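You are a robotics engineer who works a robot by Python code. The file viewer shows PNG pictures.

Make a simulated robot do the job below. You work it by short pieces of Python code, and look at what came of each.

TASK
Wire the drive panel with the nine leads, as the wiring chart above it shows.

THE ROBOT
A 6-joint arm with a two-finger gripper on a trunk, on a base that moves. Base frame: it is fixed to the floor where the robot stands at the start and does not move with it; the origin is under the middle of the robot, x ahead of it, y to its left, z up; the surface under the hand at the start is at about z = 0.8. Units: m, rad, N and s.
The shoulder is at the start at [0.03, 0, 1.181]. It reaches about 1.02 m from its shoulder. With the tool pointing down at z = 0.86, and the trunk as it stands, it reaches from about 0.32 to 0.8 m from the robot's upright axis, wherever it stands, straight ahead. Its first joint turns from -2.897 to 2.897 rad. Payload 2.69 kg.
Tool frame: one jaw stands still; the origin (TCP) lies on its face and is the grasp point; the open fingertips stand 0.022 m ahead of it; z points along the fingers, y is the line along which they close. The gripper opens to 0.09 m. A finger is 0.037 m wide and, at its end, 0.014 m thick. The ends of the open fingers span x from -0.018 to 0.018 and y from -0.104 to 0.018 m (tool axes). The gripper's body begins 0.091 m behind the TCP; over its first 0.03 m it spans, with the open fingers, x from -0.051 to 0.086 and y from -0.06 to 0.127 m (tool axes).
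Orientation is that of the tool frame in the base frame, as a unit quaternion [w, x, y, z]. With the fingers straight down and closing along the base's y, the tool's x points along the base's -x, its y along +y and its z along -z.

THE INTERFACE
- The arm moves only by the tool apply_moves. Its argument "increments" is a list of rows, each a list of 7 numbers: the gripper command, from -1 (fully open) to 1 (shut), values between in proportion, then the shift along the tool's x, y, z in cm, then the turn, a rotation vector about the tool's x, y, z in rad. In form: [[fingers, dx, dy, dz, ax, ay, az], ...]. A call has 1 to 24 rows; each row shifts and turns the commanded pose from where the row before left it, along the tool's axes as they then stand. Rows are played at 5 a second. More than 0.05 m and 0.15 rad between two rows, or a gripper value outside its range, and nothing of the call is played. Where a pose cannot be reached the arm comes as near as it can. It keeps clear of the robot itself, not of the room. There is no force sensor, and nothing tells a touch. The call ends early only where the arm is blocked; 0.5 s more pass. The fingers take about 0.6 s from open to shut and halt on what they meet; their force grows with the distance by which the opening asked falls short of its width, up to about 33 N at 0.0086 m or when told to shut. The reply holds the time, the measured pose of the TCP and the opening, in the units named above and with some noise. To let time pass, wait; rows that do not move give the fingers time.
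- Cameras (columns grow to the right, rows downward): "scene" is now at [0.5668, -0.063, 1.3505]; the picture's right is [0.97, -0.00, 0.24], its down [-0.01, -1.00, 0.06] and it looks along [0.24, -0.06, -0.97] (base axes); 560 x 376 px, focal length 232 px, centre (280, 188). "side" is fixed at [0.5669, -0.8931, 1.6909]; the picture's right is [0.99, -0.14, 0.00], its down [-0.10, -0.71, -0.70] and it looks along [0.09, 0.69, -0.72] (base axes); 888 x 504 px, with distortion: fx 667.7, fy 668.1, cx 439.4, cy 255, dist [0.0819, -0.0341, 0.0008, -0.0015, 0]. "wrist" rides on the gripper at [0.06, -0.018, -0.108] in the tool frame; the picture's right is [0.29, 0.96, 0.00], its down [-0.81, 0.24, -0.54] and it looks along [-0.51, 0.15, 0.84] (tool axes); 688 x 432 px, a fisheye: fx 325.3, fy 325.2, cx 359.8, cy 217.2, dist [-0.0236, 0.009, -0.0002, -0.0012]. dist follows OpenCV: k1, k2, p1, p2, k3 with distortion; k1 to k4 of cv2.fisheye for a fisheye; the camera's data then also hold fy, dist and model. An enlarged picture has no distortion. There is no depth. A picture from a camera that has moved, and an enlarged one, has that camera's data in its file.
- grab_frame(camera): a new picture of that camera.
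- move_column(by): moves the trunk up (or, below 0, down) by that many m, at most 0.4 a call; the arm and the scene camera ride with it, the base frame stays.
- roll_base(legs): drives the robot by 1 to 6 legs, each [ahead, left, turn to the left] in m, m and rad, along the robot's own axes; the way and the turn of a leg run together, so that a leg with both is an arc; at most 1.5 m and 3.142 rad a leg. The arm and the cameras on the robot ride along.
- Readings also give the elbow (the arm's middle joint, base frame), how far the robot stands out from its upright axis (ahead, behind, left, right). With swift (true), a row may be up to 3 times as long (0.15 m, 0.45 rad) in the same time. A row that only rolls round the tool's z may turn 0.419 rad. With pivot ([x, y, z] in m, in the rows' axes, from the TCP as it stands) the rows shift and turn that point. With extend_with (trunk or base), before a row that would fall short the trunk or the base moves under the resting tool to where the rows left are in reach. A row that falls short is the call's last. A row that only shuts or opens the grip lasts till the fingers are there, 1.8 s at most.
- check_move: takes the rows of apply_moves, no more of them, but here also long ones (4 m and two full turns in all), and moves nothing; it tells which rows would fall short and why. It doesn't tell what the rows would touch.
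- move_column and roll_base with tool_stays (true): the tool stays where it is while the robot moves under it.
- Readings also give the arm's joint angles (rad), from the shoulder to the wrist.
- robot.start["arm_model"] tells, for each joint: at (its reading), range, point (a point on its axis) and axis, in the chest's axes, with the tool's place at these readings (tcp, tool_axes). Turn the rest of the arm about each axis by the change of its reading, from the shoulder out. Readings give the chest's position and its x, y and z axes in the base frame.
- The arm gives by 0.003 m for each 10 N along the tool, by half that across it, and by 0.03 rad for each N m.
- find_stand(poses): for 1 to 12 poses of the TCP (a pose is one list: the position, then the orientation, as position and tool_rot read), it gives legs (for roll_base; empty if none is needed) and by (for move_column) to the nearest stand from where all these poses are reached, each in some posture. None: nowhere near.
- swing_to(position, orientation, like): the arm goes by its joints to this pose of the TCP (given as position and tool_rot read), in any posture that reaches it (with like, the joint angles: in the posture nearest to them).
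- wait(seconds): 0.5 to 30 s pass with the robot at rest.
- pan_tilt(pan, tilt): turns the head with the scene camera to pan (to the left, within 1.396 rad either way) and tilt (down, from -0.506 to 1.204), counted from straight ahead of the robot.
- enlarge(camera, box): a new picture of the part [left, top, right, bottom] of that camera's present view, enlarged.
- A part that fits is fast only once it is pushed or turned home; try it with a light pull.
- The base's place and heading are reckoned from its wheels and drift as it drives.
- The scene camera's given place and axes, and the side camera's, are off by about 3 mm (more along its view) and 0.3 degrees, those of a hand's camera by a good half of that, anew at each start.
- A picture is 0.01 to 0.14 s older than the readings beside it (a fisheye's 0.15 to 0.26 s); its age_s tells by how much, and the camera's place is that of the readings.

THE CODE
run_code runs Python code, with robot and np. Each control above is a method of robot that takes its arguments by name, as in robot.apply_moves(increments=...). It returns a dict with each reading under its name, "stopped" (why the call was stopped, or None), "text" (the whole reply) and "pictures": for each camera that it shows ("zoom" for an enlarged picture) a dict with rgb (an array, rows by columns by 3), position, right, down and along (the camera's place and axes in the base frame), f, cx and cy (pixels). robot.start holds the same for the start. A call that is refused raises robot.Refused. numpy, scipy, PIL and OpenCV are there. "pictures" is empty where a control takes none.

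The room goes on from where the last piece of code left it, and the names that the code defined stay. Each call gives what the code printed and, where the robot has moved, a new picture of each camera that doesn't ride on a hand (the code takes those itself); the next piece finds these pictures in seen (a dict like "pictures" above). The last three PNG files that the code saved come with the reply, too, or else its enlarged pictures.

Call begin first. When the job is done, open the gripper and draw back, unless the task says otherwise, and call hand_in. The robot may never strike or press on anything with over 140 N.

Request:
begin()

```text
The code runs in /workdir/runs/start0.
clock: 0.0
position: [0.5439, -0.1722, 1.2765]
tool_rot: [-0.001, 0.0, 1.0, 0.0]
opening: 0.0903
joint angles: [0.325, 0.318, 0.0, 1.459, 0.0, 1.363, -0.325]
elbow: [0.1865, -0.0515, 1.5559]
trunk travel left (down, up): [-0.25, 0.29]
robot x, y, heading: [-0.0016, 0.001, 0.002]
stands out: [0.608, 0.27, 0.27, 0.28]
chest position: [0.0038, -0.0008, 1.1802]
chest axes: [[1.0, 0.0, -0.0027], [0.0, 1.0, 0.0008], [0.0027, -0.0008, 1.0]]
head pan, tilt: [-0.243, 0.059]
at 0 s; pictures: scene, side
```

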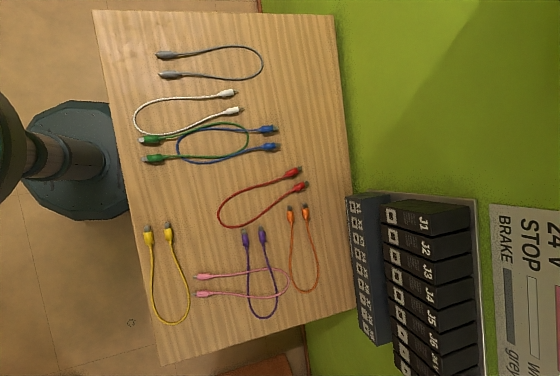

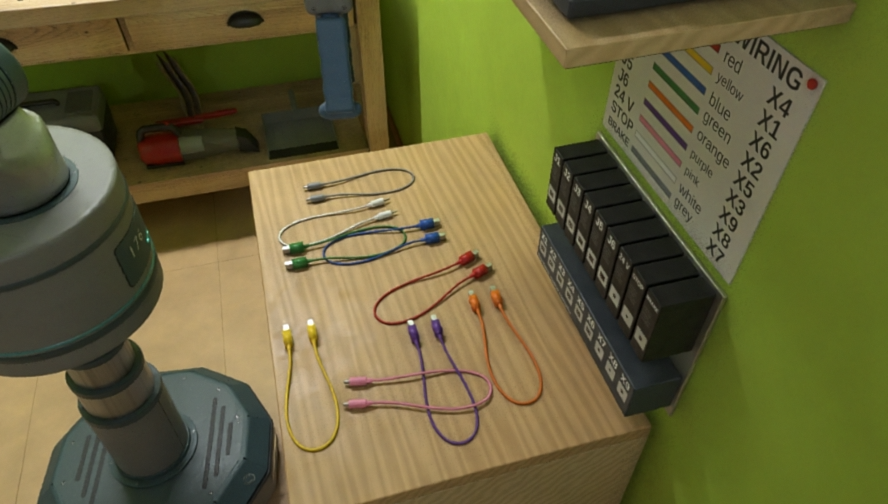

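```python
import json
print({k:(v if k not in('pictures','text') else '') for k,v in robot.start.items()})
print(robot.start['text'])
for k,p in robot.start['pictures'].items(): print(k,{a:b for a,b in p.items() if a!='rgb'})
r=robot.enlarge(camera='side',box=[590,20,850,290])
r=robot.enlarge(camera='side',box=[510,120,750,430])
from PIL import Image
w=robot.grab_frame(camera='wrist')
print(w['pictures'].keys())
print({a:b for a,b in w['pictures']['wrist'].items() if a!='rgb'})
print([x for x in dir(robot) if not x.startswith('_')])
```

```text
{'stopped': None, 'text': '', 'clock': 0.0, 'position': [0.5439, -0.1722, 1.2765], 'tool_rot': [-0.001, 0.0, 1.0, 0.0], 'opening': 0.0903, 'joint angles': [0.325, 0.318, 0.0, 1.459, 0.0, 1.363, -0.325], 'elbow': [0.1865, -0.0515, 1.5559], 'trunk travel left (down, up)': [-0.25, 0.29], 'robot x, y, heading': [-0.0016, 0.001, 0.002], 'stands out': [0.608, 0.27, 0.27, 0.28], 'chest position': [0.0038, -0.0008, 1.1802], 'chest axes': [[1.0, 0.0, -0.0027], [0.0, 1.0, 0.0008], [0.0027, -0.0008, 1.0]], 'head pan, tilt': [-0.243, 0.059], 'pictures': '', 'arm_model': {'at': [0.32411, 0.318, 0.0, 1.4591, 0.00035, 1.36293, -0.32411], 'range': [[-2.86234, 2.86234], [-1.46608, 2.05949], [0.0, 0.0], [0.03491, 2.56563], [-2.86234, 2.86234], [-2.00713, 2.00713], [-3.00197, 3.00197]], 'point': [[0.0273, 0.0008, -0.1724], [0.0268, 0.0009, 0.0007], [0.0626, -0.0111, 0.1164], [0.1816, -0.0511, 0.3741], [0.3005, -0.091, 0.3886], [0.5368, -0.1704, 0.3371], [0.5371, -0.1705, 0.2671]], 'axis': [[0.0027, -0.0008, -1.0], [0.3184, 0.948, 0.0001], [0.0, 0.0, 0.0], [0.3184, 0.948, 0.0001], [0.9284, -0.3118, -0.2021], [0.3185, 0.9479, 0.0005], [0.0042, -0.0009, -1.0]], 'slides': [False, False, False, False, False, False, False], 'tcp': [0.5378, -0.1706, 0.0991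], 'tool_axes': [[-1.0, 0.0, -0.0042], [0.0, 1.0, -0.0009], [0.0042, -0.0009, -1.0]]}}
clock: 0.0
position: [0.5439, -0.1722, 1.2765]
tool_rot: [-0.001, 0.0, 1.0, 0.0]
opening: 0.0903
joint angles: [0.325, 0.318, 0.0, 1.459, 0.0, 1.363, -0.325]
elbow: [0.1865, -0.0515, 1.5559]
trunk travel left (down, up): [-0.25, 0.29]
robot x, y, heading: [-0.0016, 0.001, 0.002]
stands out: [0.608, 0.27, 0.27, 0.28]
chest position: [0.0038, -0.0008, 1.1802]
chest axes: [[1.0, 0.0, -0.0027], [0.0, 1.0, 0.0008], [0.0027, -0.0008, 1.0]]
head pan, tilt: [-0.243, 0.059]
scene {'position': array([ 0.5668, -0.063 ,  1.3505]), 'right': array([ 9.709e-01, -1.000e-04,  2.396e-01]), 'down': array([-0.014 , -0.9983,  0.0561]), 'along': array([ 0.2392, -0.0578, -0.9692]), 'f': 231.8, 'cx': 280.0, 'cy': 188.0, 'age_s': 0.02}
wrist {'position': array([ 0.4846, -0.1897,  1.3845]), 'right': array([-2.864e-01,  9.581e-01,  8.000e-04]), 'down': array([0.8093, 0.2415, 0.5354]), 'along': array([ 0.5129,  0.154 , -0.8445]), 'f': 325.3, 'cx': 359.8, 'cy': 217.2, 'fy': 325.2, 'dist': array([-0.0236,  0.009 , -0.0002, -0.0012]), 'model': 'fisheye', 'age_s': 0.212}
side {'position': array([ 0.5669, -0.8931,  1.6909]), 'right': array([ 0.9908, -0.1353,  0.    ]), 'down': array([-0.0969, -0.7093, -0.6982]), 'along': array([ 0.0945,  0.6918, -0.7159]), 'f': 667.7, 'cx': 439.4, 'cy': 255.0, 'fy': 668.1, 'dist': array([ 0.0819, -0.0341,  0.0008, -0.0015,  0.    ]), 'model': 'radial', 'age_s': 0.07}
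dict_keys(['wrist'])
{'position': array([ 0.4846, -0.1897,  1.3845]), 'right': array([-2.864e-01,  9.581e-01,  8.000e-04]), 'down': array([0.8093, 0.2415, 0.5354]), 'along': array([ 0.5129,  0.154 , -0.8445]), 'f': 325.3, 'cx': 359.8, 'cy': 217.2, 'fy': 325.2, 'dist': array([-0.0236,  0.009 , -0.0002, -0.0012]), 'model': 'fisheye', 'age_s': 0.212}
['Refused', 'start']
at 0 s; pictures: 002_zoom.png, 003_zoom.png
```

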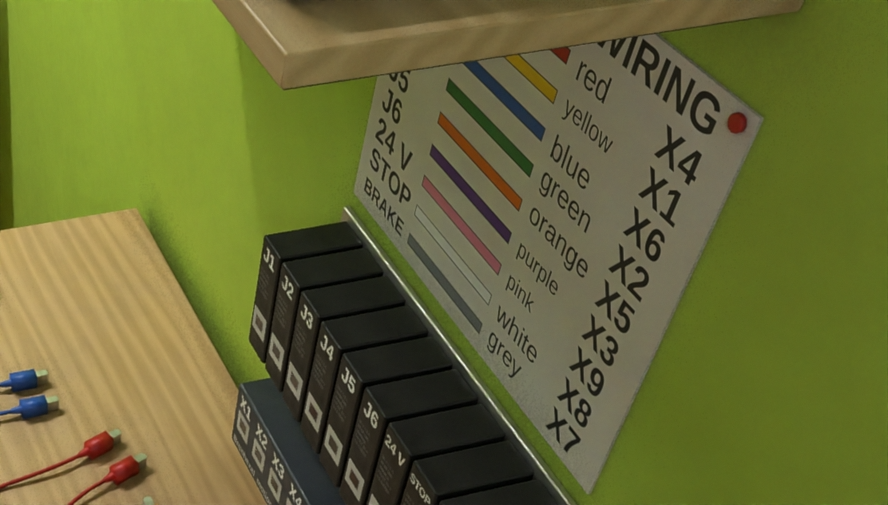

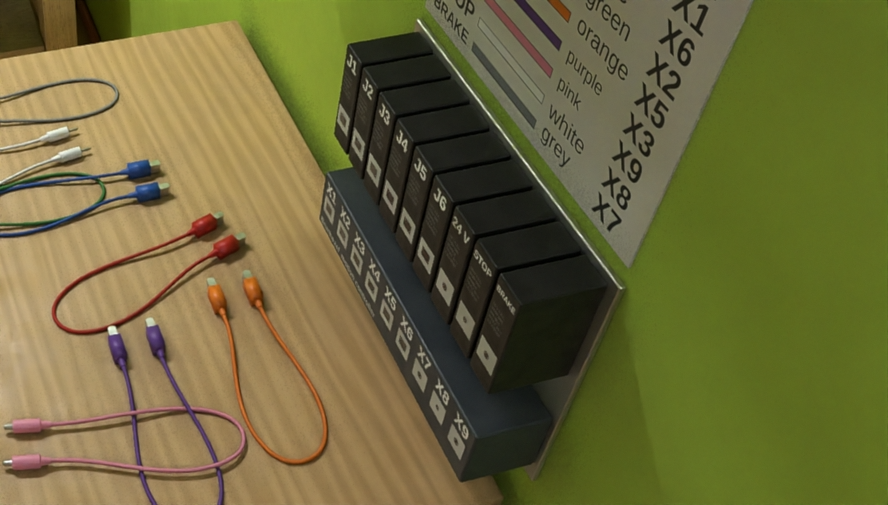

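```python
Image.fromarray(w['pictures']['wrist']['rgb']).resize((1376,864),Image.LANCZOS).save('w.png')
r=robot.enlarge(camera='side',box=[260,160,520,290]);Image.fromarray(r['pictures']['zoom']['rgb']).save('a.png')
r=robot.enlarge(camera='side',box=[260,270,580,460]);Image.fromarray(r['pictures']['zoom']['rgb']).save('b.png')
print({a:b for a,b in r['pictures']['zoom'].items() if a!='rgb'}, r['pictures']['zoom']['rgb'].shape)
import time
```

```text
{'position': array([ 0.5669, -0.8931,  1.6909]), 'right': array([ 0.9908, -0.1353,  0.    ]), 'down': array([-0.0969, -0.7093, -0.6982]), 'along': array([ 0.0945,  0.6918, -0.7159]), 'f': 1789.0, 'cx': 494.8, 'cy': -39.9, 'age_s': 0.07} (505, 888, 3)
at 0 s; pictures: w.png, a.png, b.png
```

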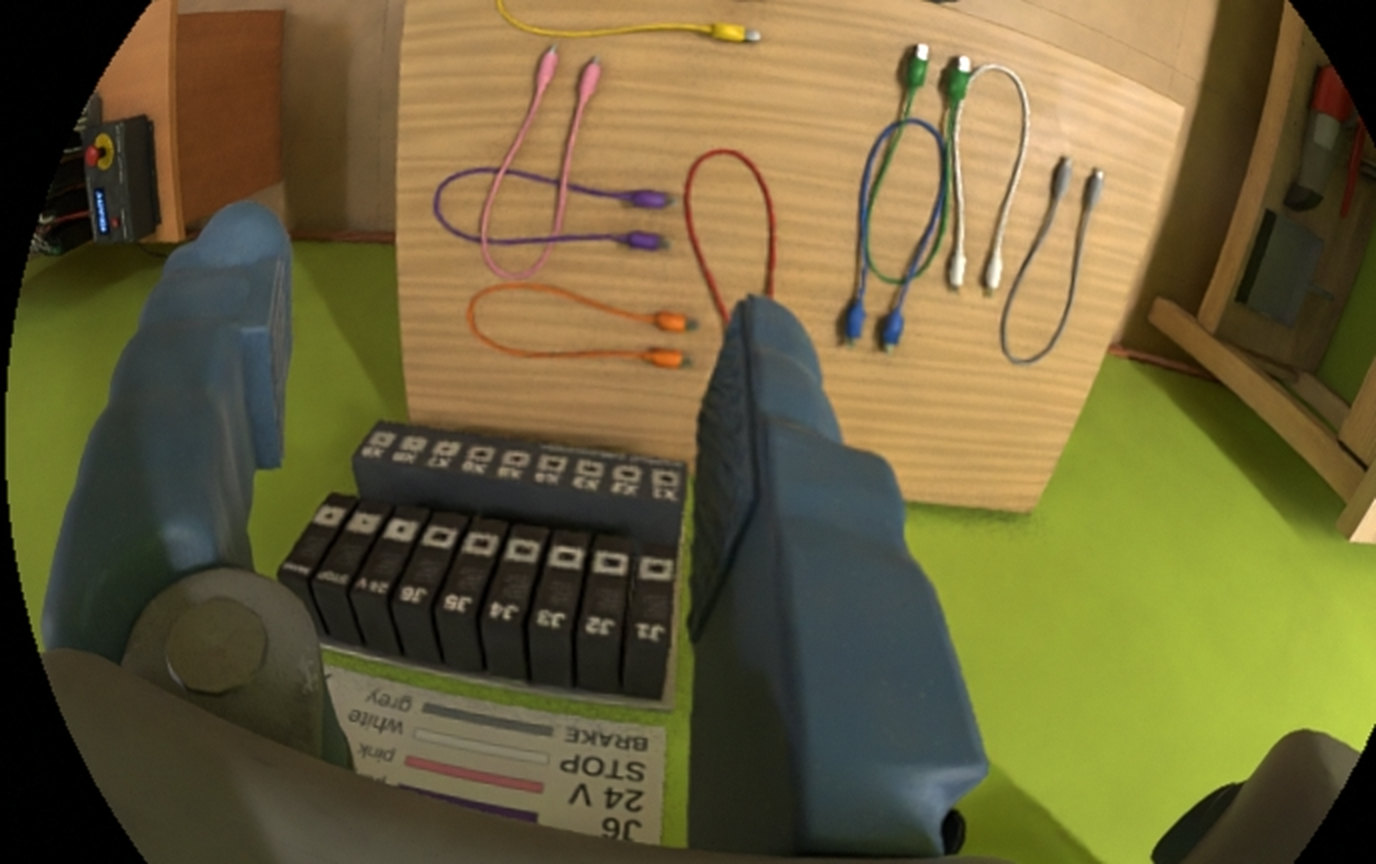

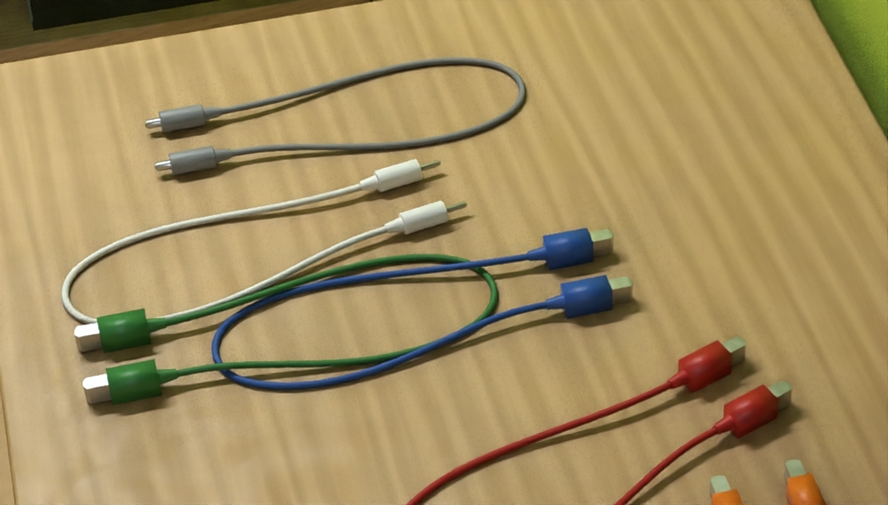

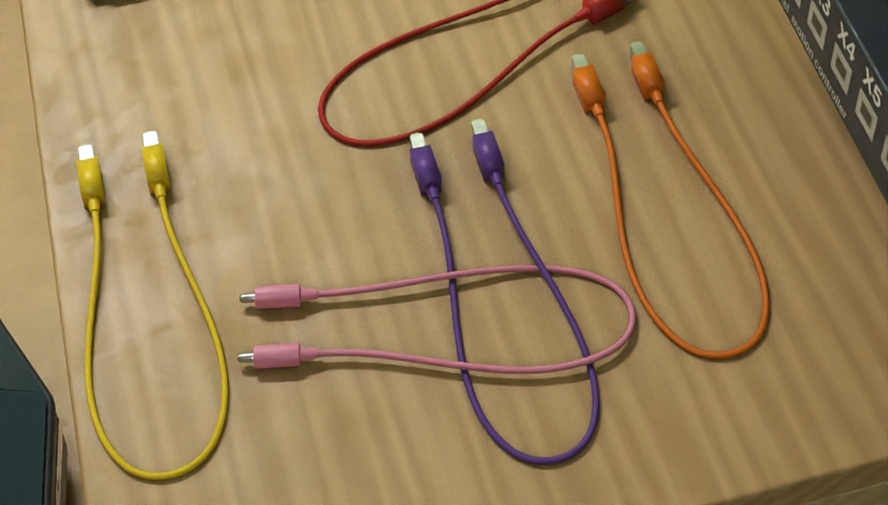

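```python
import cv2
from scipy.spatial.transform import Rotation as Rot
from PIL import ImageDraw
np.set_printoptions(precision=4,suppress=True,linewidth=160)
def camR(p): 
    M=np.array([p['right'],p['down'],p['along']],float)
    u,s,vt=np.linalg.svd(M); return u@vt
def Kof(p): return np.array([[p['f'],0,p['cx']],[0,p.get('fy',p['f']),p['cy']],[0,0,1.]])
def proj(p,X):
    X=np.atleast_2d(np.array(X,float)); c=(X-p['position'])@camR(p).T
    m=p.get('model')
    if m=='fisheye':
        r=np.hypot(c[:,0],c[:,1]); th=np.arctan2(r,c[:,2]); k=p['dist']
        td=th*(1+k[0]*th**2+k[1]*th**4+k[2]*th**6+k[3]*th**8)
        s=td/np.maximum(r,1e-12); return np.c_[p['cx']+p['f']*s*c[:,0],p['cy']+p['fy']*s*c[:,1]]
    if m=='radial':
        return cv2.projectPoints(c,np.zeros(3),np.zeros(3),Kof(p),np.array(p['dist']))[0].reshape(-1,2)
    return np.c_[p['cx']+p['f']*c[:,0]/c[:,2],p['cy']+p['f']*c[:,1]/c[:,2]]
def ray(p,uv):
    u,v=uv; m=p.get('model')
    if m=='fisheye':
        x=(u-p['cx'])/p['f'];y=(v-p['cy'])/p['fy'];td=np.hypot(x,y);th=td;k=p['dist']
        for i in range(20): th=td/(1+k[0]*th**2+k[1]*th**4+k[2]*th**6+k[3]*th**8)
        d=np.array([np.sin(th)*x/td,np.sin(th)*y/td,np.cos(th)])
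    elif m=='radial':
        q=cv2.undistortPoints(np.array([[[u,v]]],float),Kof(p),np.array(p['dist'])).ravel(); d=np.array([q[0],q[1],1])
    else: d=np.array([(u-p['cx'])/p['f'],(v-p['cy'])/p['f'],1])
    d=camR(p).T@d; return d/np.linalg.norm(d)
def onplane(p,uv,val,ax=2):
    d=ray(p,uv);o=np.array(p['position']);return o+d*(val-o[ax])/d[ax]
def tri(obs):
    A=np.zeros((3,3));b=np.zeros(3)
    for p,uv in obs:
        d=ray(p,uv);M=np.eye(3)-np.outer(d,d);A+=M;b+=M@p['position']
    X=np.linalg.solve(A,b)
    return X,[np.round(proj(p,X)[0]-uv,1) for p,uv in obs]
def zoom(cam,box,name=None):
    p=robot.enlarge(camera=cam,box=[int(round(b)) for b in box])['pictures']['zoom']
    if name: Image.fromarray(p['rgb']).save(name)
    return p
S0=robot.start['pictures']
za=zoom('side',[400,200,510,290],'a.png')
zb=zoom('side',[570,310,690,420],'b.png')
zc=zoom('wrist',[130,200,360,360],'c.png')
print(za['rgb'].shape,zc['rgb'].shape,{a:b for a,b in zc.items() if a!='rgb'})
```

```text
(505, 888, 3) (688, 688, 3) {'position': array([ 0.4846, -0.1897,  1.3845]), 'right': array([-0.2864,  0.9581,  0.0008]), 'down': array([0.8093, 0.2415, 0.5354]), 'along': array([ 0.5129,  0.154 , -0.8445]), 'f': 722.3, 'cx': 687.5, 'cy': 153.7, 'age_s': 0.212}
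at 0 s; pictures: a.png, b.png, c.png
```

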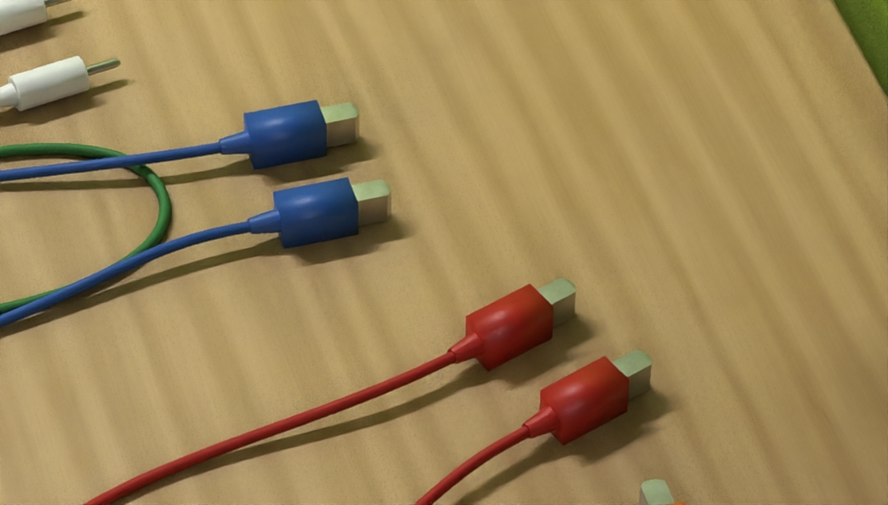

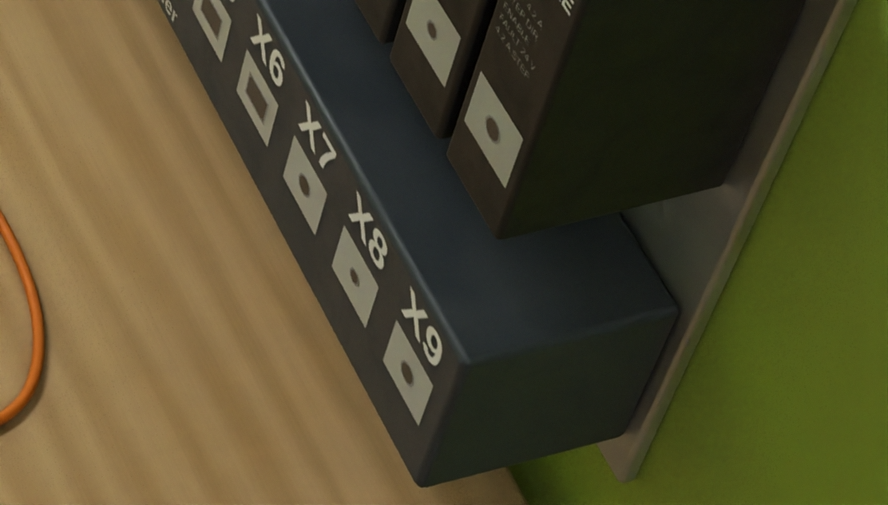

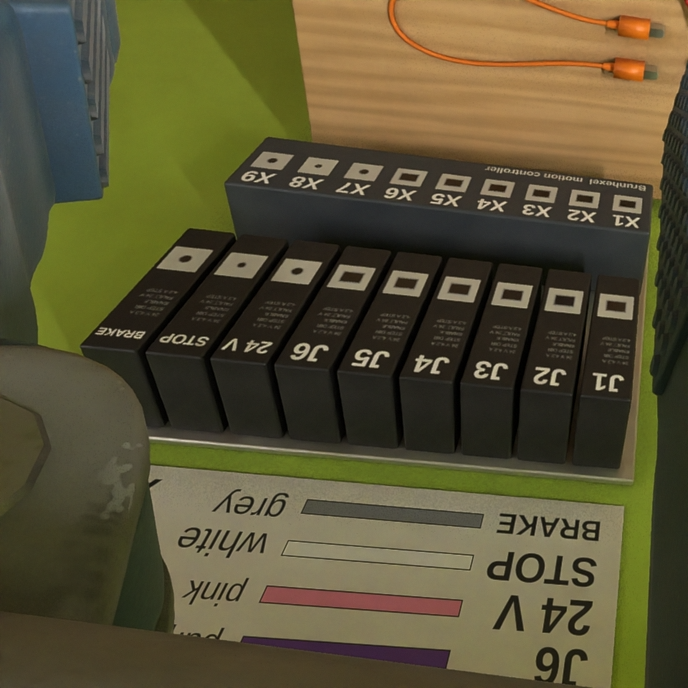

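```python
r=robot.pan_tilt(pan=-0.243,tilt=-0.5)
print(r['text'])
p=robot.grab_frame(camera='scene')['pictures']['scene'];print({a:b for a,b in p.items() if a!='rgb'})
S1=p
```

```text
clock: 1.4
position: [0.5443, -0.1722, 1.2762]
tool_rot: [-0.001, 0.0, 1.0, 0.0]
opening: 0.0903
joint angles: [0.325, 0.319, 0.0, 1.457, 0.0, 1.365, -0.325]
elbow: [0.184, -0.0522, 1.5544]
trunk travel left (down, up): [-0.25, 0.29]
robot x, y, heading: [-0.0016, 0.001, 0.002]
stands out: [0.606, 0.27, 0.27, 0.28]
chest position: [0.0038, -0.0008, 1.1802]
chest axes: [[1.0, 0.0, -0.0027], [0.0, 1.0, 0.0008], [0.0027, -0.0008, 1.0]]
head pan, tilt: [-0.243, -0.497]
{'position': array([ 0.5615, -0.0179,  1.3738]), 'right': array([ 0.9711, -0.0003,  0.2386]), 'down': array([ 0.114 , -0.878 , -0.4649]), 'along': array([ 0.2097,  0.4786, -0.8526]), 'f': 231.8, 'cx': 280.0, 'cy': 188.0, 'age_s': 0.028}
at 1 s; pictures: scene, side
```

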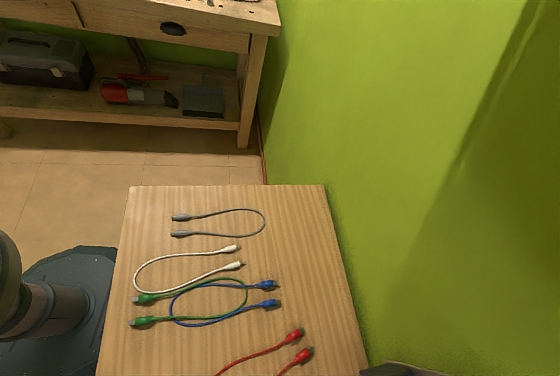

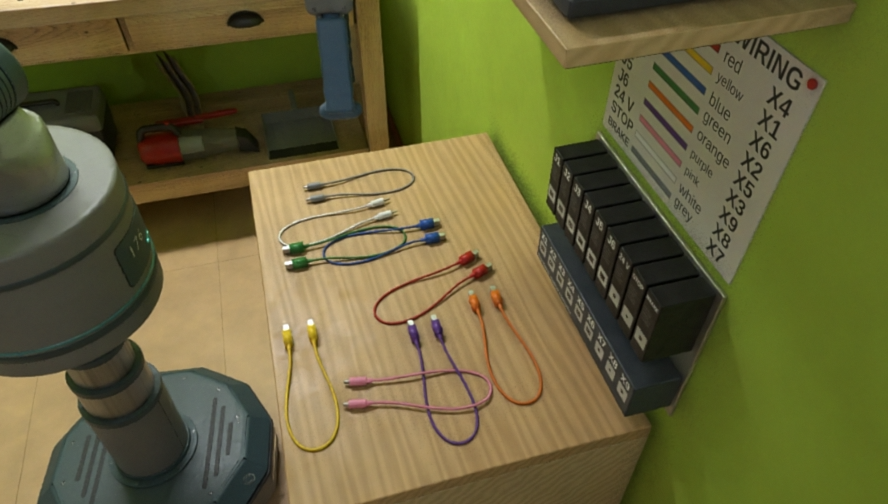

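```python
r=robot.pan_tilt(pan=-1.2,tilt=0.5)
p=robot.grab_frame(camera='scene')['pictures']['scene'];print({a:b for a,b in p.items() if a!='rgb'})
S2=p
Image.fromarray(np.rot90(p['rgb'])).resize((752,1120),Image.LANCZOS).save('a.png')
```

```text
{'position': array([ 0.6302, -0.1039,  1.4057]), 'right': array([ 0.3643, -0.0014,  0.9313]), 'down': array([-0.4445, -0.879 ,  0.1725]), 'along': array([ 0.8184, -0.4768, -0.3208]), 'f': 231.8, 'cx': 280.0, 'cy': 188.0, 'age_s': 0.037}
at 3 s; pictures: scene, side, a.png
```

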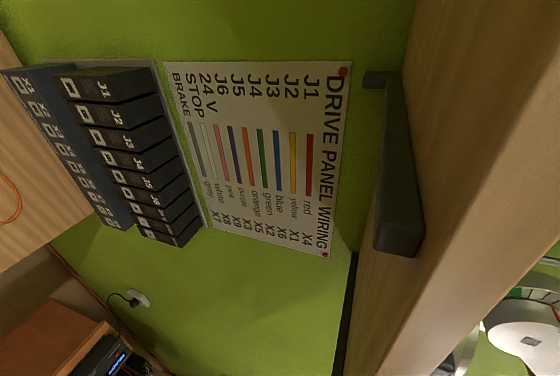

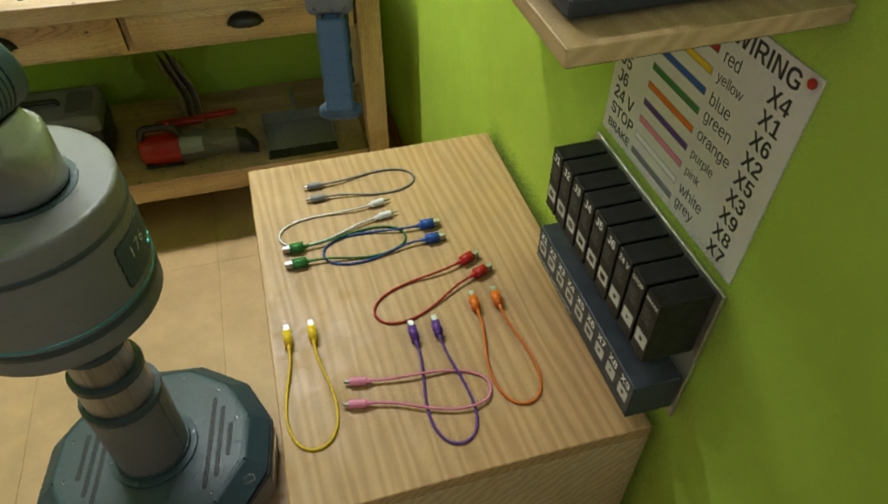

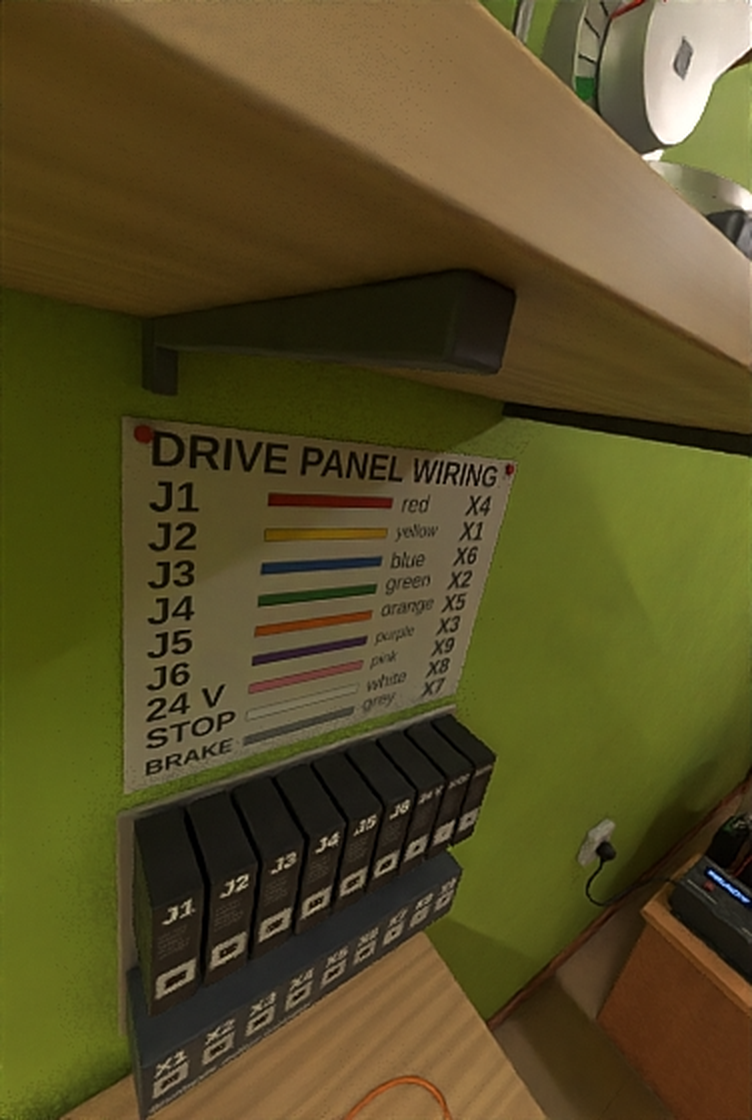

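```python
z1=zoom('scene',[155,55,355,265]);Image.fromarray(np.rot90(z1['rgb'])).save('a.png')
r=robot.pan_tilt(pan=-0.6,tilt=0.45)
p=robot.grab_frame(camera='scene')['pictures']['scene'];print({a:b for a,b in p.items() if a!='rgb'})
S3=p
```

```text
{'position': array([ 0.5974, -0.0994,  1.363 ]), 'right': array([ 0.825 , -0.0008,  0.5651]), 'down': array([-0.2458, -0.9009,  0.3576]), 'along': array([ 0.5088, -0.434 , -0.7435]), 'f': 231.8, 'cx': 280.0, 'cy': 188.0, 'age_s': 0.042}
at 4 s; pictures: scene, side, a.png
```

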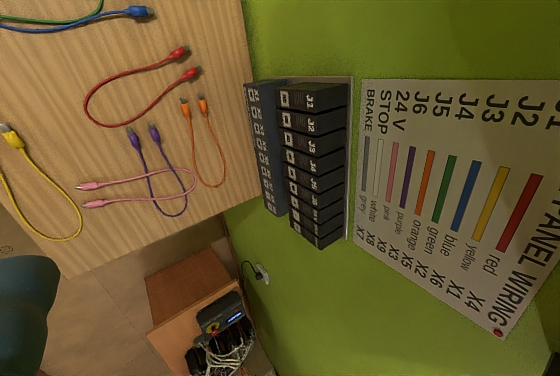

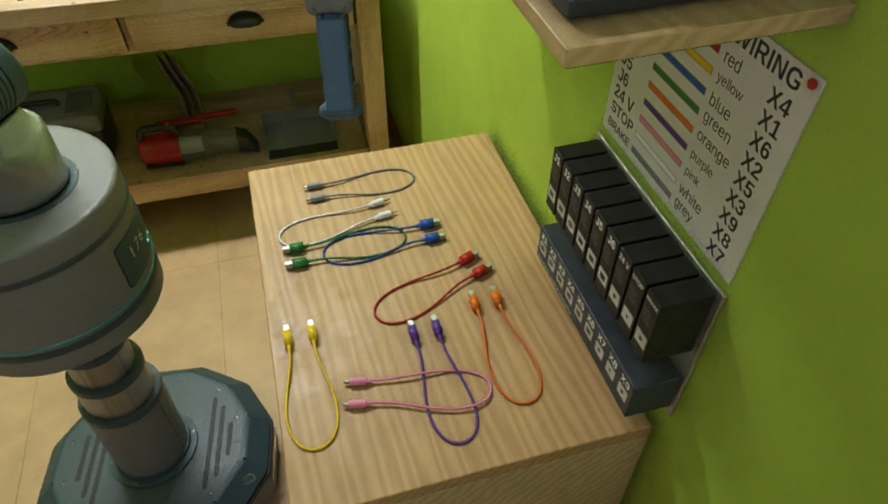

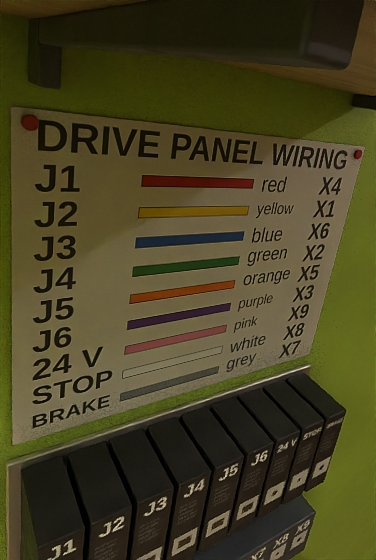

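```python
zs=robot.enlarge(camera='side',box=[510,120,750,430])['pictures']['zoom']
wr={'J1':(615,306),'J2':(564,299),'J3':(512,294),'J4':(457,287),'J5':(405,281),'J6':(351,277),'24V':(296,270),'STOP':(242,264),'BRAKE':(186,258),
'X1':(627,205),'X2':(584,199),'X3':(541,194),'X4':(497,188),'X5':(452,183),'X6':(407,177),'X7':(362,171),'X8':(318,165),'X9':(272,160)}
sd={'J1':(343,123),'J2':(358,146),'J3':(374,170),'J4':(390,197),'J5':(407,225),'J6':(426,255),'24V':(444,286),'STOP':(465,320),'BRAKE':(487,354),
'X1':(329,210),'X2':(343,234),'X3':(357,259),'X4':(372,286),'X5':(388,314),'X6':(403,343),'X7':(420,374),'X8':(438,406),'X9':(457,440)}
SK0={}
for k in wr:
    X,e=tri([(zc,wr[k]),(zs,sd[k])]);SK0[k]=X;print(k,X,e)
W0=w['pictures']['wrist']
print('table corners',tri([(S0['side'],(487,133)),(S0['scene'],(333,15))]),tri([(S0['side'],(249,171)),(S0['scene'],(93,10))]))
print('yellow tip',tri([(S0['side'],(286,325)),(S0['scene'],(147,226))]))
print('pink',tri([(S0['side'],(345,405)),(S0['scene'],(193,293))]))
print('grey',tri([(S0['side'],(304,188)),(S0['scene'],(153,55))]))
print('chart corner',tri([(S0['side'],(812,83)),(S2,(325,255))]))
```

```text
J1 [ 0.8459 -0.1345  1.0133] [array([0., 0.]), array([-0.,  0.])]
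J2 [ 0.8503 -0.1698  1.0139] [array([0.2, 1.4]), array([-0.7,  0.9])]
J3 [ 0.8552 -0.2051  1.0152] [array([0.2, 2.1]), array([-1. ,  1.2])]
J4 [ 0.859  -0.2422  1.0162] [array([0.3, 2.6]), array([-1.3,  1.5])]
J5 [ 0.864  -0.2769  1.0158] [array([0.2, 2.6]), array([-1.4,  1.5])]
J6 [ 0.87   -0.3124  1.0159] [array([0.1, 1.8]), array([-1. ,  1.1])]
24V [ 0.8738 -0.348   1.0164] [array([0.2, 2. ]), array([-1.2,  1.2])]
STOP [ 0.8798 -0.3833  1.015 ] [array([0.1, 1.8]), array([-1.1,  1.1])]
BRAKE [ 0.8849 -0.4186  1.0156] [array([0.2, 2.4]), array([-1.5,  1.4])]
X1 [ 0.8453 -0.1344  0.8958] [array([0.1, 0.6]), array([-0.4,  0.4])]
X2 [ 0.8503 -0.1701  0.8959] [array([0.1, 1.5]), array([-0.9,  0.9])]
X3 [ 0.8552 -0.2054  0.8964] [array([0.1, 1.5]), array([-0.9,  0.9])]
X4 [ 0.8601 -0.2413  0.8961] [array([0.2, 1.9]), array([-1.2,  1.1])]
X5 [ 0.8654 -0.2774  0.8966] [array([0.2, 2. ]), array([-1.3,  1.2])]
X6 [ 0.869  -0.3131  0.8976] [array([0.2, 2. ]), array([-1.3,  1.2])]
X7 [ 0.8739 -0.3487  0.8973] [array([0.2, 2.2]), array([-1.5,  1.3])]
X8 [ 0.8793 -0.3834  0.8963] [array([0.2, 2.5]), array([-1.8,  1.5])]
X9 [ 0.8845 -0.419   0.8965] [array([0.2, 2.4]), array([-1.8,  1.4])]
table corners (array([0.8418, 0.3356, 0.7978]), [array([-0.8,  0.7]), array([ 0.9, -0.4])]) (array([0.3241, 0.2582, 0.8056]), [array([0.7, 0.3]), array([-1. , -0.6])])
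yellow tip (array([ 0.4096, -0.1713,  0.8135]), [array([0.3, 0. ]), array([-0.3,  0. ])])
pink (array([ 0.4986, -0.3318,  0.8057]), [array([-0.7,  0. ]), array([ 0.5, -0.1])])
grey (array([0.4344, 0.1804, 0.8138]), [array([-1.2, -0.3]), array([1.4, 0.5])])
chart corner (array([ 0.9592, -0.4192,  1.3681]), [array([-1. ,  1.6]), array([ 0.8, -0.2])])
at 4 s; pictures: 020_zoom.png
```

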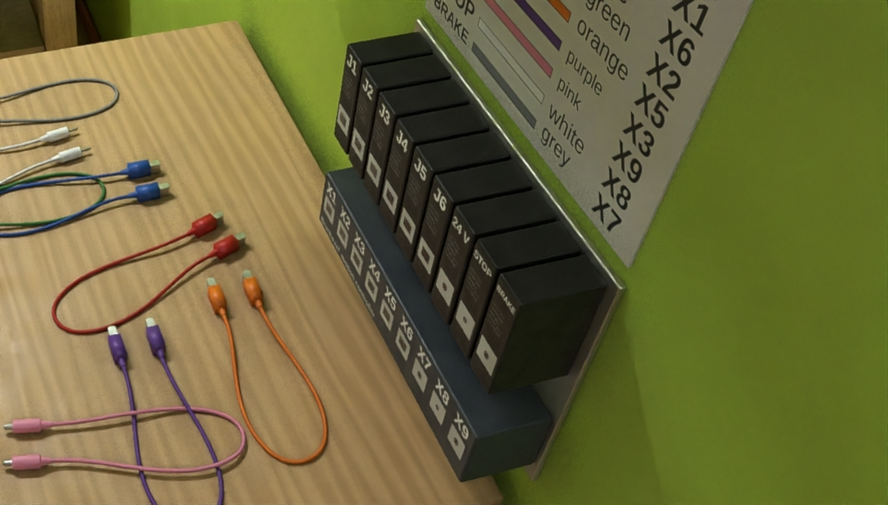

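```python
ST={'r':r,'grip':-1.0}
def q2R(q): return Rot.from_quat([q[1],q[2],q[3],q[0]]).as_matrix()
def R2q(R):
    q=Rot.from_matrix(R).as_quat(); return [float(q[3]),float(q[0]),float(q[1]),float(q[2])]
def upd(r): ST['r']=r; return r
def cur(): r=ST['r']; return np.array(r['position'],float),q2R(r['tool_rot'])
def mkrows(p0,R0,p1,R1,g,step=0.04,astep=0.13):
    rv=Rot.from_matrix(R0.T@R1).as_rotvec(); d=np.array(p1)-p0
    n=max(1,int(np.ceil(max(np.linalg.norm(d)/step,np.linalg.norm(rv)/astep))))
    rows=[];R=R0.copy();dR=Rot.from_rotvec(rv/n).as_matrix()
    for i in range(n):
        rows.append([float(g)]+[float(x) for x in 100*R.T@d/n]+[float(x) for x in rv/n]);R=R@dR
    return rows
def play(rows,**kw):
    for i in range(0,len(rows),24):
        r=upd(robot.apply_moves(increments=rows[i:i+24],**kw))
        if r['stopped']: print('STOPPED',r['stopped']);return r
    return r
def toolR(yaw,pitch,camtop=False):
    # yaw: heading of plug axis; pitch: angle of fingers below horizontal
    h=np.array([np.cos(yaw),np.sin(yaw),0]);up=np.array([0,0,1.])
    z=h*np.cos(pitch)-up*np.sin(pitch); y=np.cross(up,h)*(-1 if camtop else 1)
    return np.c_[np.cross(y,z),y,z]
p0,R0=cur()
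r=play(mkrows(p0,R0,[0.58,-0.25,1.05],R0,-1))
print(r['text']);print(r['pictures'].keys())
uv=proj(S0['side'],r['position'])[0];print(uv)
z=zoom('side',[uv[0]-170,uv[1]-170,uv[0]+170,uv[1]+50],'a.png')
```

```text
clock: 7.0
position: [0.5813, -0.2499, 1.0509]
tool_rot: [-0.001, 0.0, 1.0, 0.0]
opening: 0.0903
joint angles: [0.426, 0.648, 0.0, 1.557, 0.0, 0.935, -0.426]
elbow: [0.2813, -0.1126, 1.4773]
joints allow a turn about the tool's z of: [3.316, -2.443]
trunk travel left (down, up): [-0.25, 0.29]
robot x, y, heading: [-0.0016, 0.001, 0.002]
stands out: [0.668, 0.27, 0.27, 0.356]
chest position: [0.0043, -0.0013, 1.1802]
chest axes: [[1.0, 0.0, -0.0031], [0.0, 1.0, 0.0012], [0.0031, -0.0012, 1.0]]
head pan, tilt: [-0.602, 0.45]
dict_keys([])
[385.632  247.0449]
at 7 s; pictures: scene, side, a.png
```

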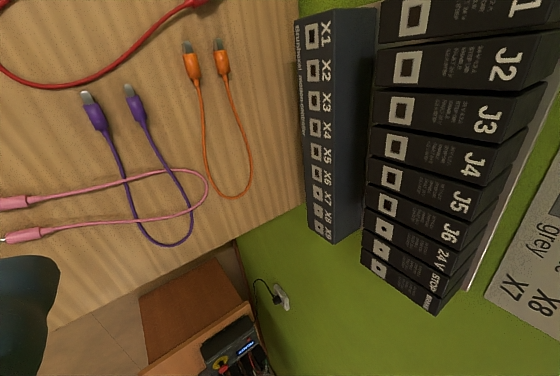

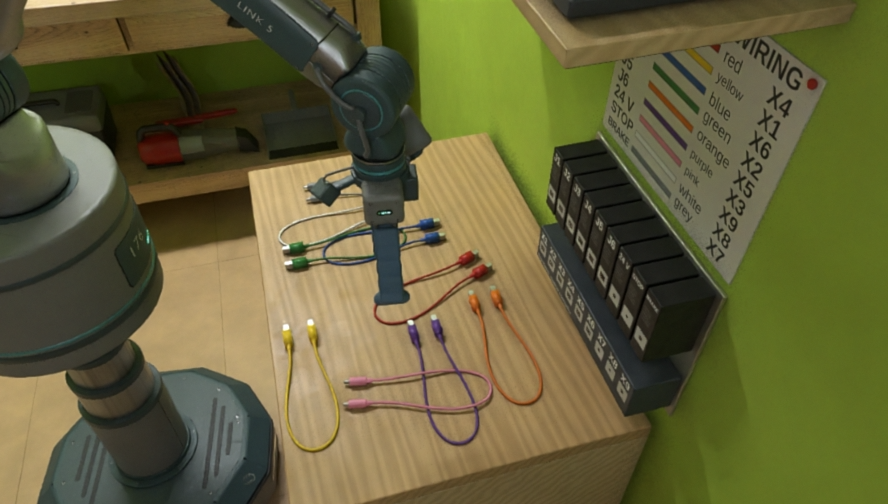

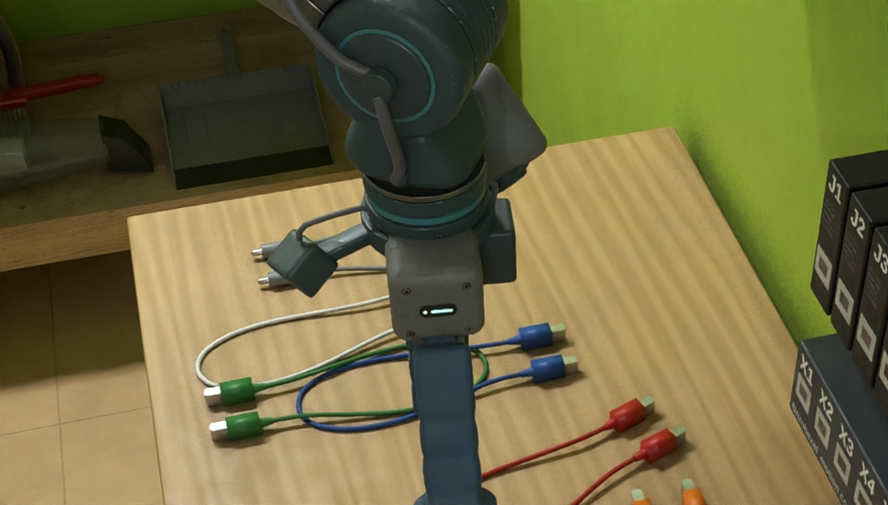

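```python
def info(p): return {a:b for a,b in p.items() if a!='rgb'}
def intool(p):
    P,R=cur(); return R.T@(p['position']-P),(camR(p)@R)
print(info(seen['scene']),intool(seen['scene']))
z=zoom('side',[uv[0]-80,uv[1]-30,uv[0]+80,uv[1]+70],'a.png')
r=upd(robot.pan_tilt(pan=-0.0,tilt=0.8))
p=robot.grab_frame(camera='scene')['pictures']['scene'];print(info(p),intool(p))
def grab(cam,name=None,s=2):
    r=robot.grab_frame(camera=cam);p=r['pictures'][cam]
    if 'position' in r: upd(r)
    if name: Image.fromarray(p['rgb']).resize((p['rgb'].shape[1]*s,p['rgb'].shape[0]*s),Image.LANCZOS).save(name)
    return p
W1=grab('wrist','w.png')
print(robot.grab_frame(camera='wrist').keys())
```

```text
{'position': array([ 0.6336, -0.1761,  1.1381]), 'right': array([ 0.8248, -0.0006,  0.5654]), 'down': array([-0.2458, -0.9009,  0.3577]), 'along': array([ 0.5092, -0.434 , -0.7432]), 'f': 231.8, 'cx': 280.0, 'cy': 188.0, 'age_s': 0.038} (array([-0.0521,  0.0738, -0.0873]), array([[-0.8237, -0.0006, -0.5671],
       [ 0.2465, -0.9009, -0.3572],
       [-0.5107, -0.434 ,  0.7422]]))
{'position': array([ 0.5818, -0.2066,  1.1329]), 'right': array([ 1.    ,  0.0001, -0.0015]), 'down': array([ 0.0011, -0.6986,  0.7155]), 'along': array([-0.001 , -0.7155, -0.6986]), 'f': 231.8, 'cx': 280.0, 'cy': 188.0, 'age_s': 0.043} (array([-0.0001,  0.0434, -0.0823]), array([[-1.    ,  0.0001, -0.0005],
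       [ 0.0003, -0.6986, -0.7155],
       [-0.0004, -0.7155,  0.6986]]))
dict_keys(['stopped', 'text', 'taken', 'pictures'])
at 8 s; pictures: scene, side, a.png, w.png
```

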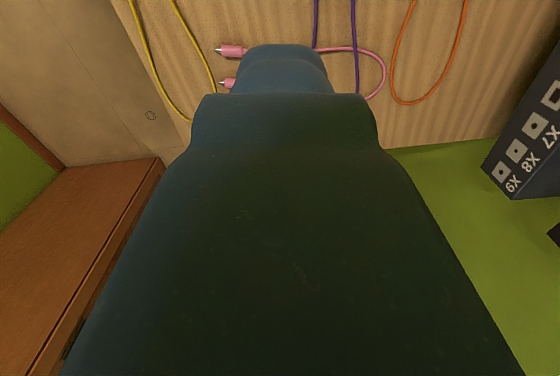

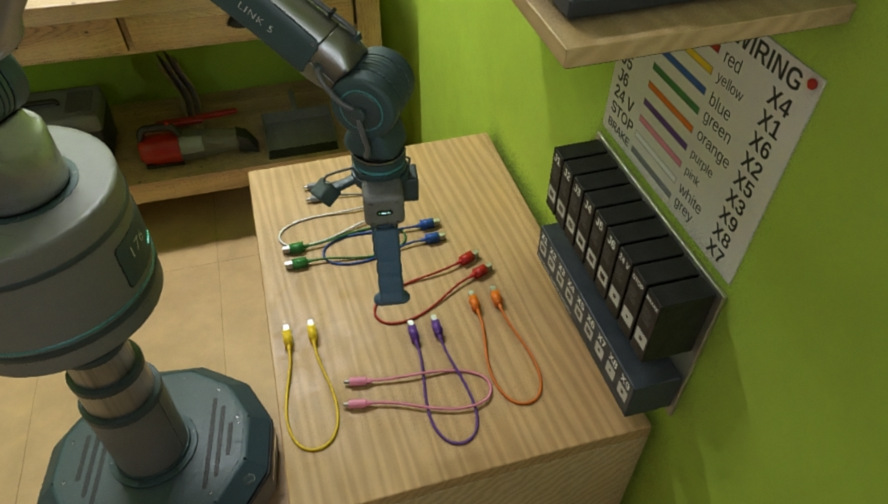

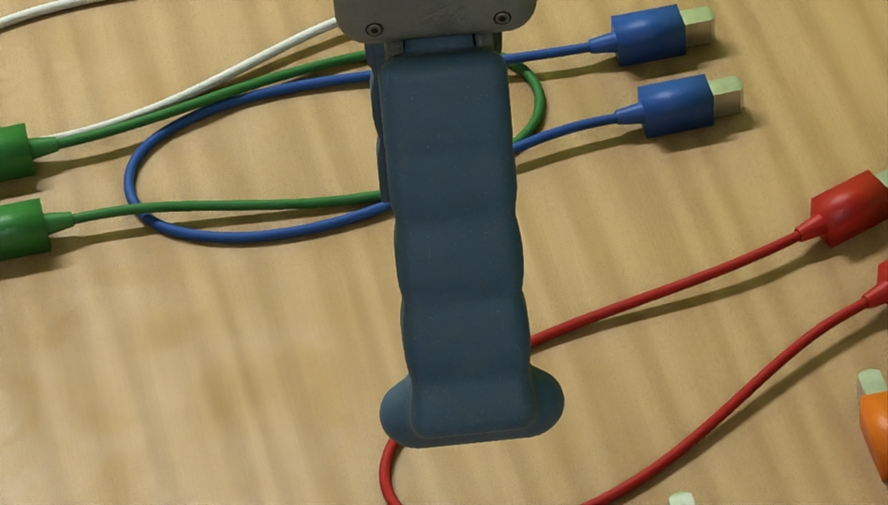

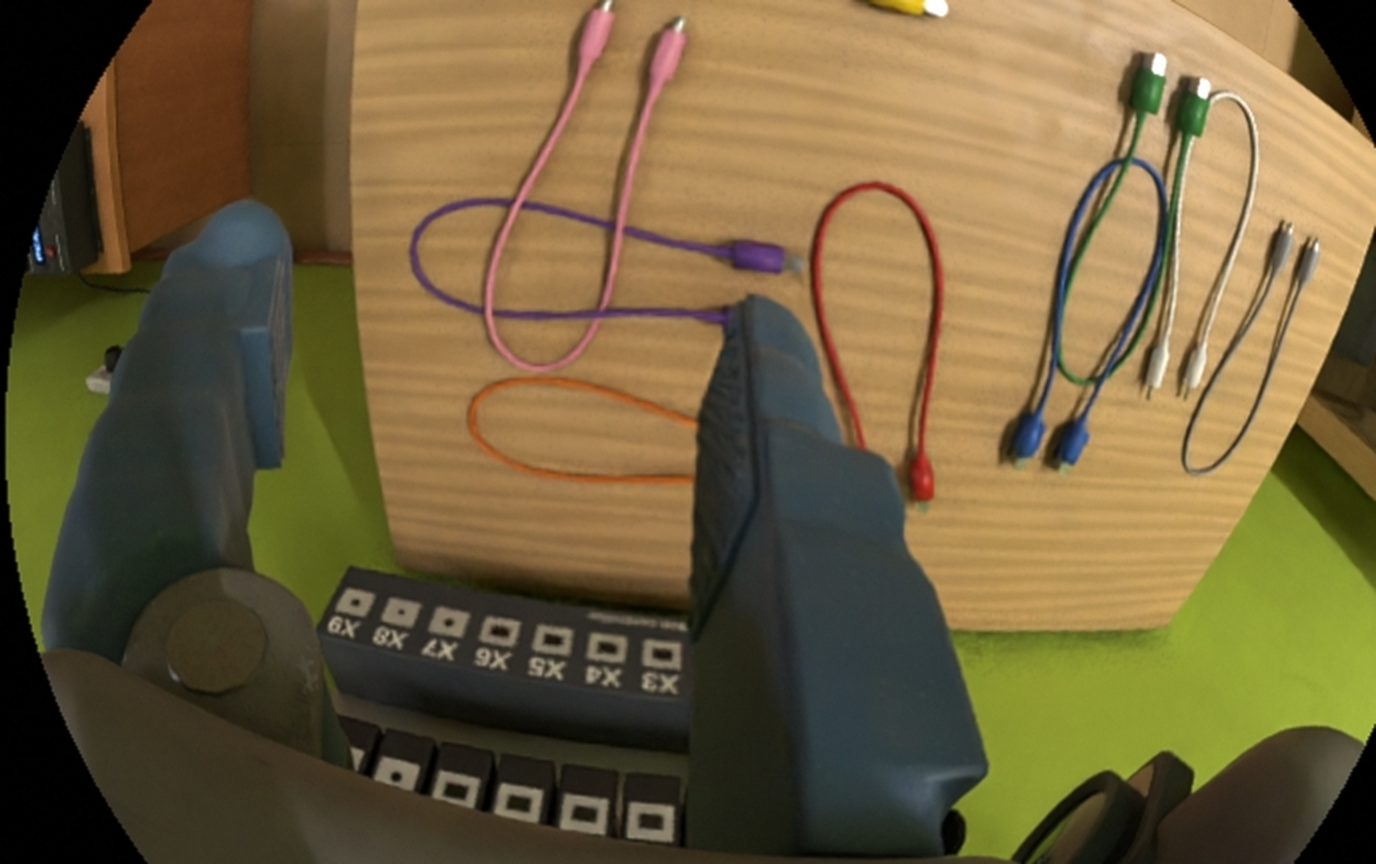

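```python
AM=robot.start['arm_model']
q_at=np.array(AM['at']);JP=np.array(AM['point']);JA=np.array(AM['axis']);JR=np.array(AM['range'])
T0p=np.array(AM['tcp']);T0R=np.array(AM['tool_axes']).T
u,s,vt=np.linalg.svd(T0R);T0R=u@vt
def chest():
    r=ST['r'];C=np.array(r['chest axes']).T;u,s,vt=np.linalg.svd(C);return np.array(r['chest position']),u@vt
def fk(q,ch=None,pts=False):
    R=np.eye(3);t=np.zeros(3);P=[]
    for i in range(7):
        P.append(R@JP[i]+t)
        if i==2: continue
        Ri=Rot.from_rotvec(JA[i]/np.linalg.norm(JA[i])*(q[i]-q_at[i])).as_matrix()
        t=R@(JP[i]-Ri@JP[i])+t;R=R@Ri
    cp,cR=ch or chest()
    if pts: return cp+np.array(P)@cR.T
    return cp+cR@(R@T0p+t),cR@R@T0R
from scipy.optimize import least_squares
IDX=[0,1,3,4,5,6]
def ik(p,R,q0=None,ch=None):
    q0=np.array(ST['r']['joint angles'] if q0 is None else q0,float);ch=ch or chest()
    def f(x):
        q=np.zeros(7);q[IDX]=x;P,Q=fk(q,ch);return np.r_[P-p,0.3*Rot.from_matrix(Q.T@R).as_rotvec()]
    lo=JR[IDX,0];hi=JR[IDX,1]
    s=least_squares(f,np.clip(q0[IDX],lo+1e-3,hi-1e-3),bounds=(lo,hi));q=np.zeros(7);q[IDX]=s.x
    return q,np.linalg.norm(s.fun)
print(fk(ST['r']['joint angles']),cur())
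r=upd(robot.pan_tilt(pan=0,tilt=0.0))
vd=np.array([0.62,-0.33,1.15])-S0['side']['position'];vd/=np.linalg.norm(vd)
zz=np.array([1.,0,0]);zz-=vd*(zz@vd);zz/=np.linalg.norm(zz)
Rv=np.c_[np.cross(vd,zz),vd,zz]
print(ik([0.62,-0.33,1.15],Rv))
p0,R0=cur();rows=mkrows(p0,R0,[0.62,-0.33,1.15],Rv,0.6)
print(robot.check_move(increments=rows)['text'])
```

```text
(array([ 0.5784, -0.2486,  1.0524]), array([[-1.    ,  0.0011, -0.0003],
       [ 0.0011,  1.    ,  0.0022],
       [ 0.0003,  0.0022, -1.    ]])) (array([ 0.5815, -0.25  ,  1.0506]), array([[-1.   ,  0.   , -0.002],
       [ 0.   ,  1.   ,  0.   ],
       [ 0.002,  0.   , -1.   ]]))
(array([ 0.7346,  0.6946,  0.    ,  2.0415, -0.7145, -1.3066, -0.5029]), np.float64(4.168859154178443e-15))
would fall short: row 8, 9, 10, 11, 12, 13, 14 (row 8: joint 6 at its end (1 is at the shoulder); short by 0.003 m and 0.07 rad; another posture of the arm reaches the last pose; with extend_with the robot looks for a place from which the rows are in reach)
at 10 s; pictures: scene, side
```

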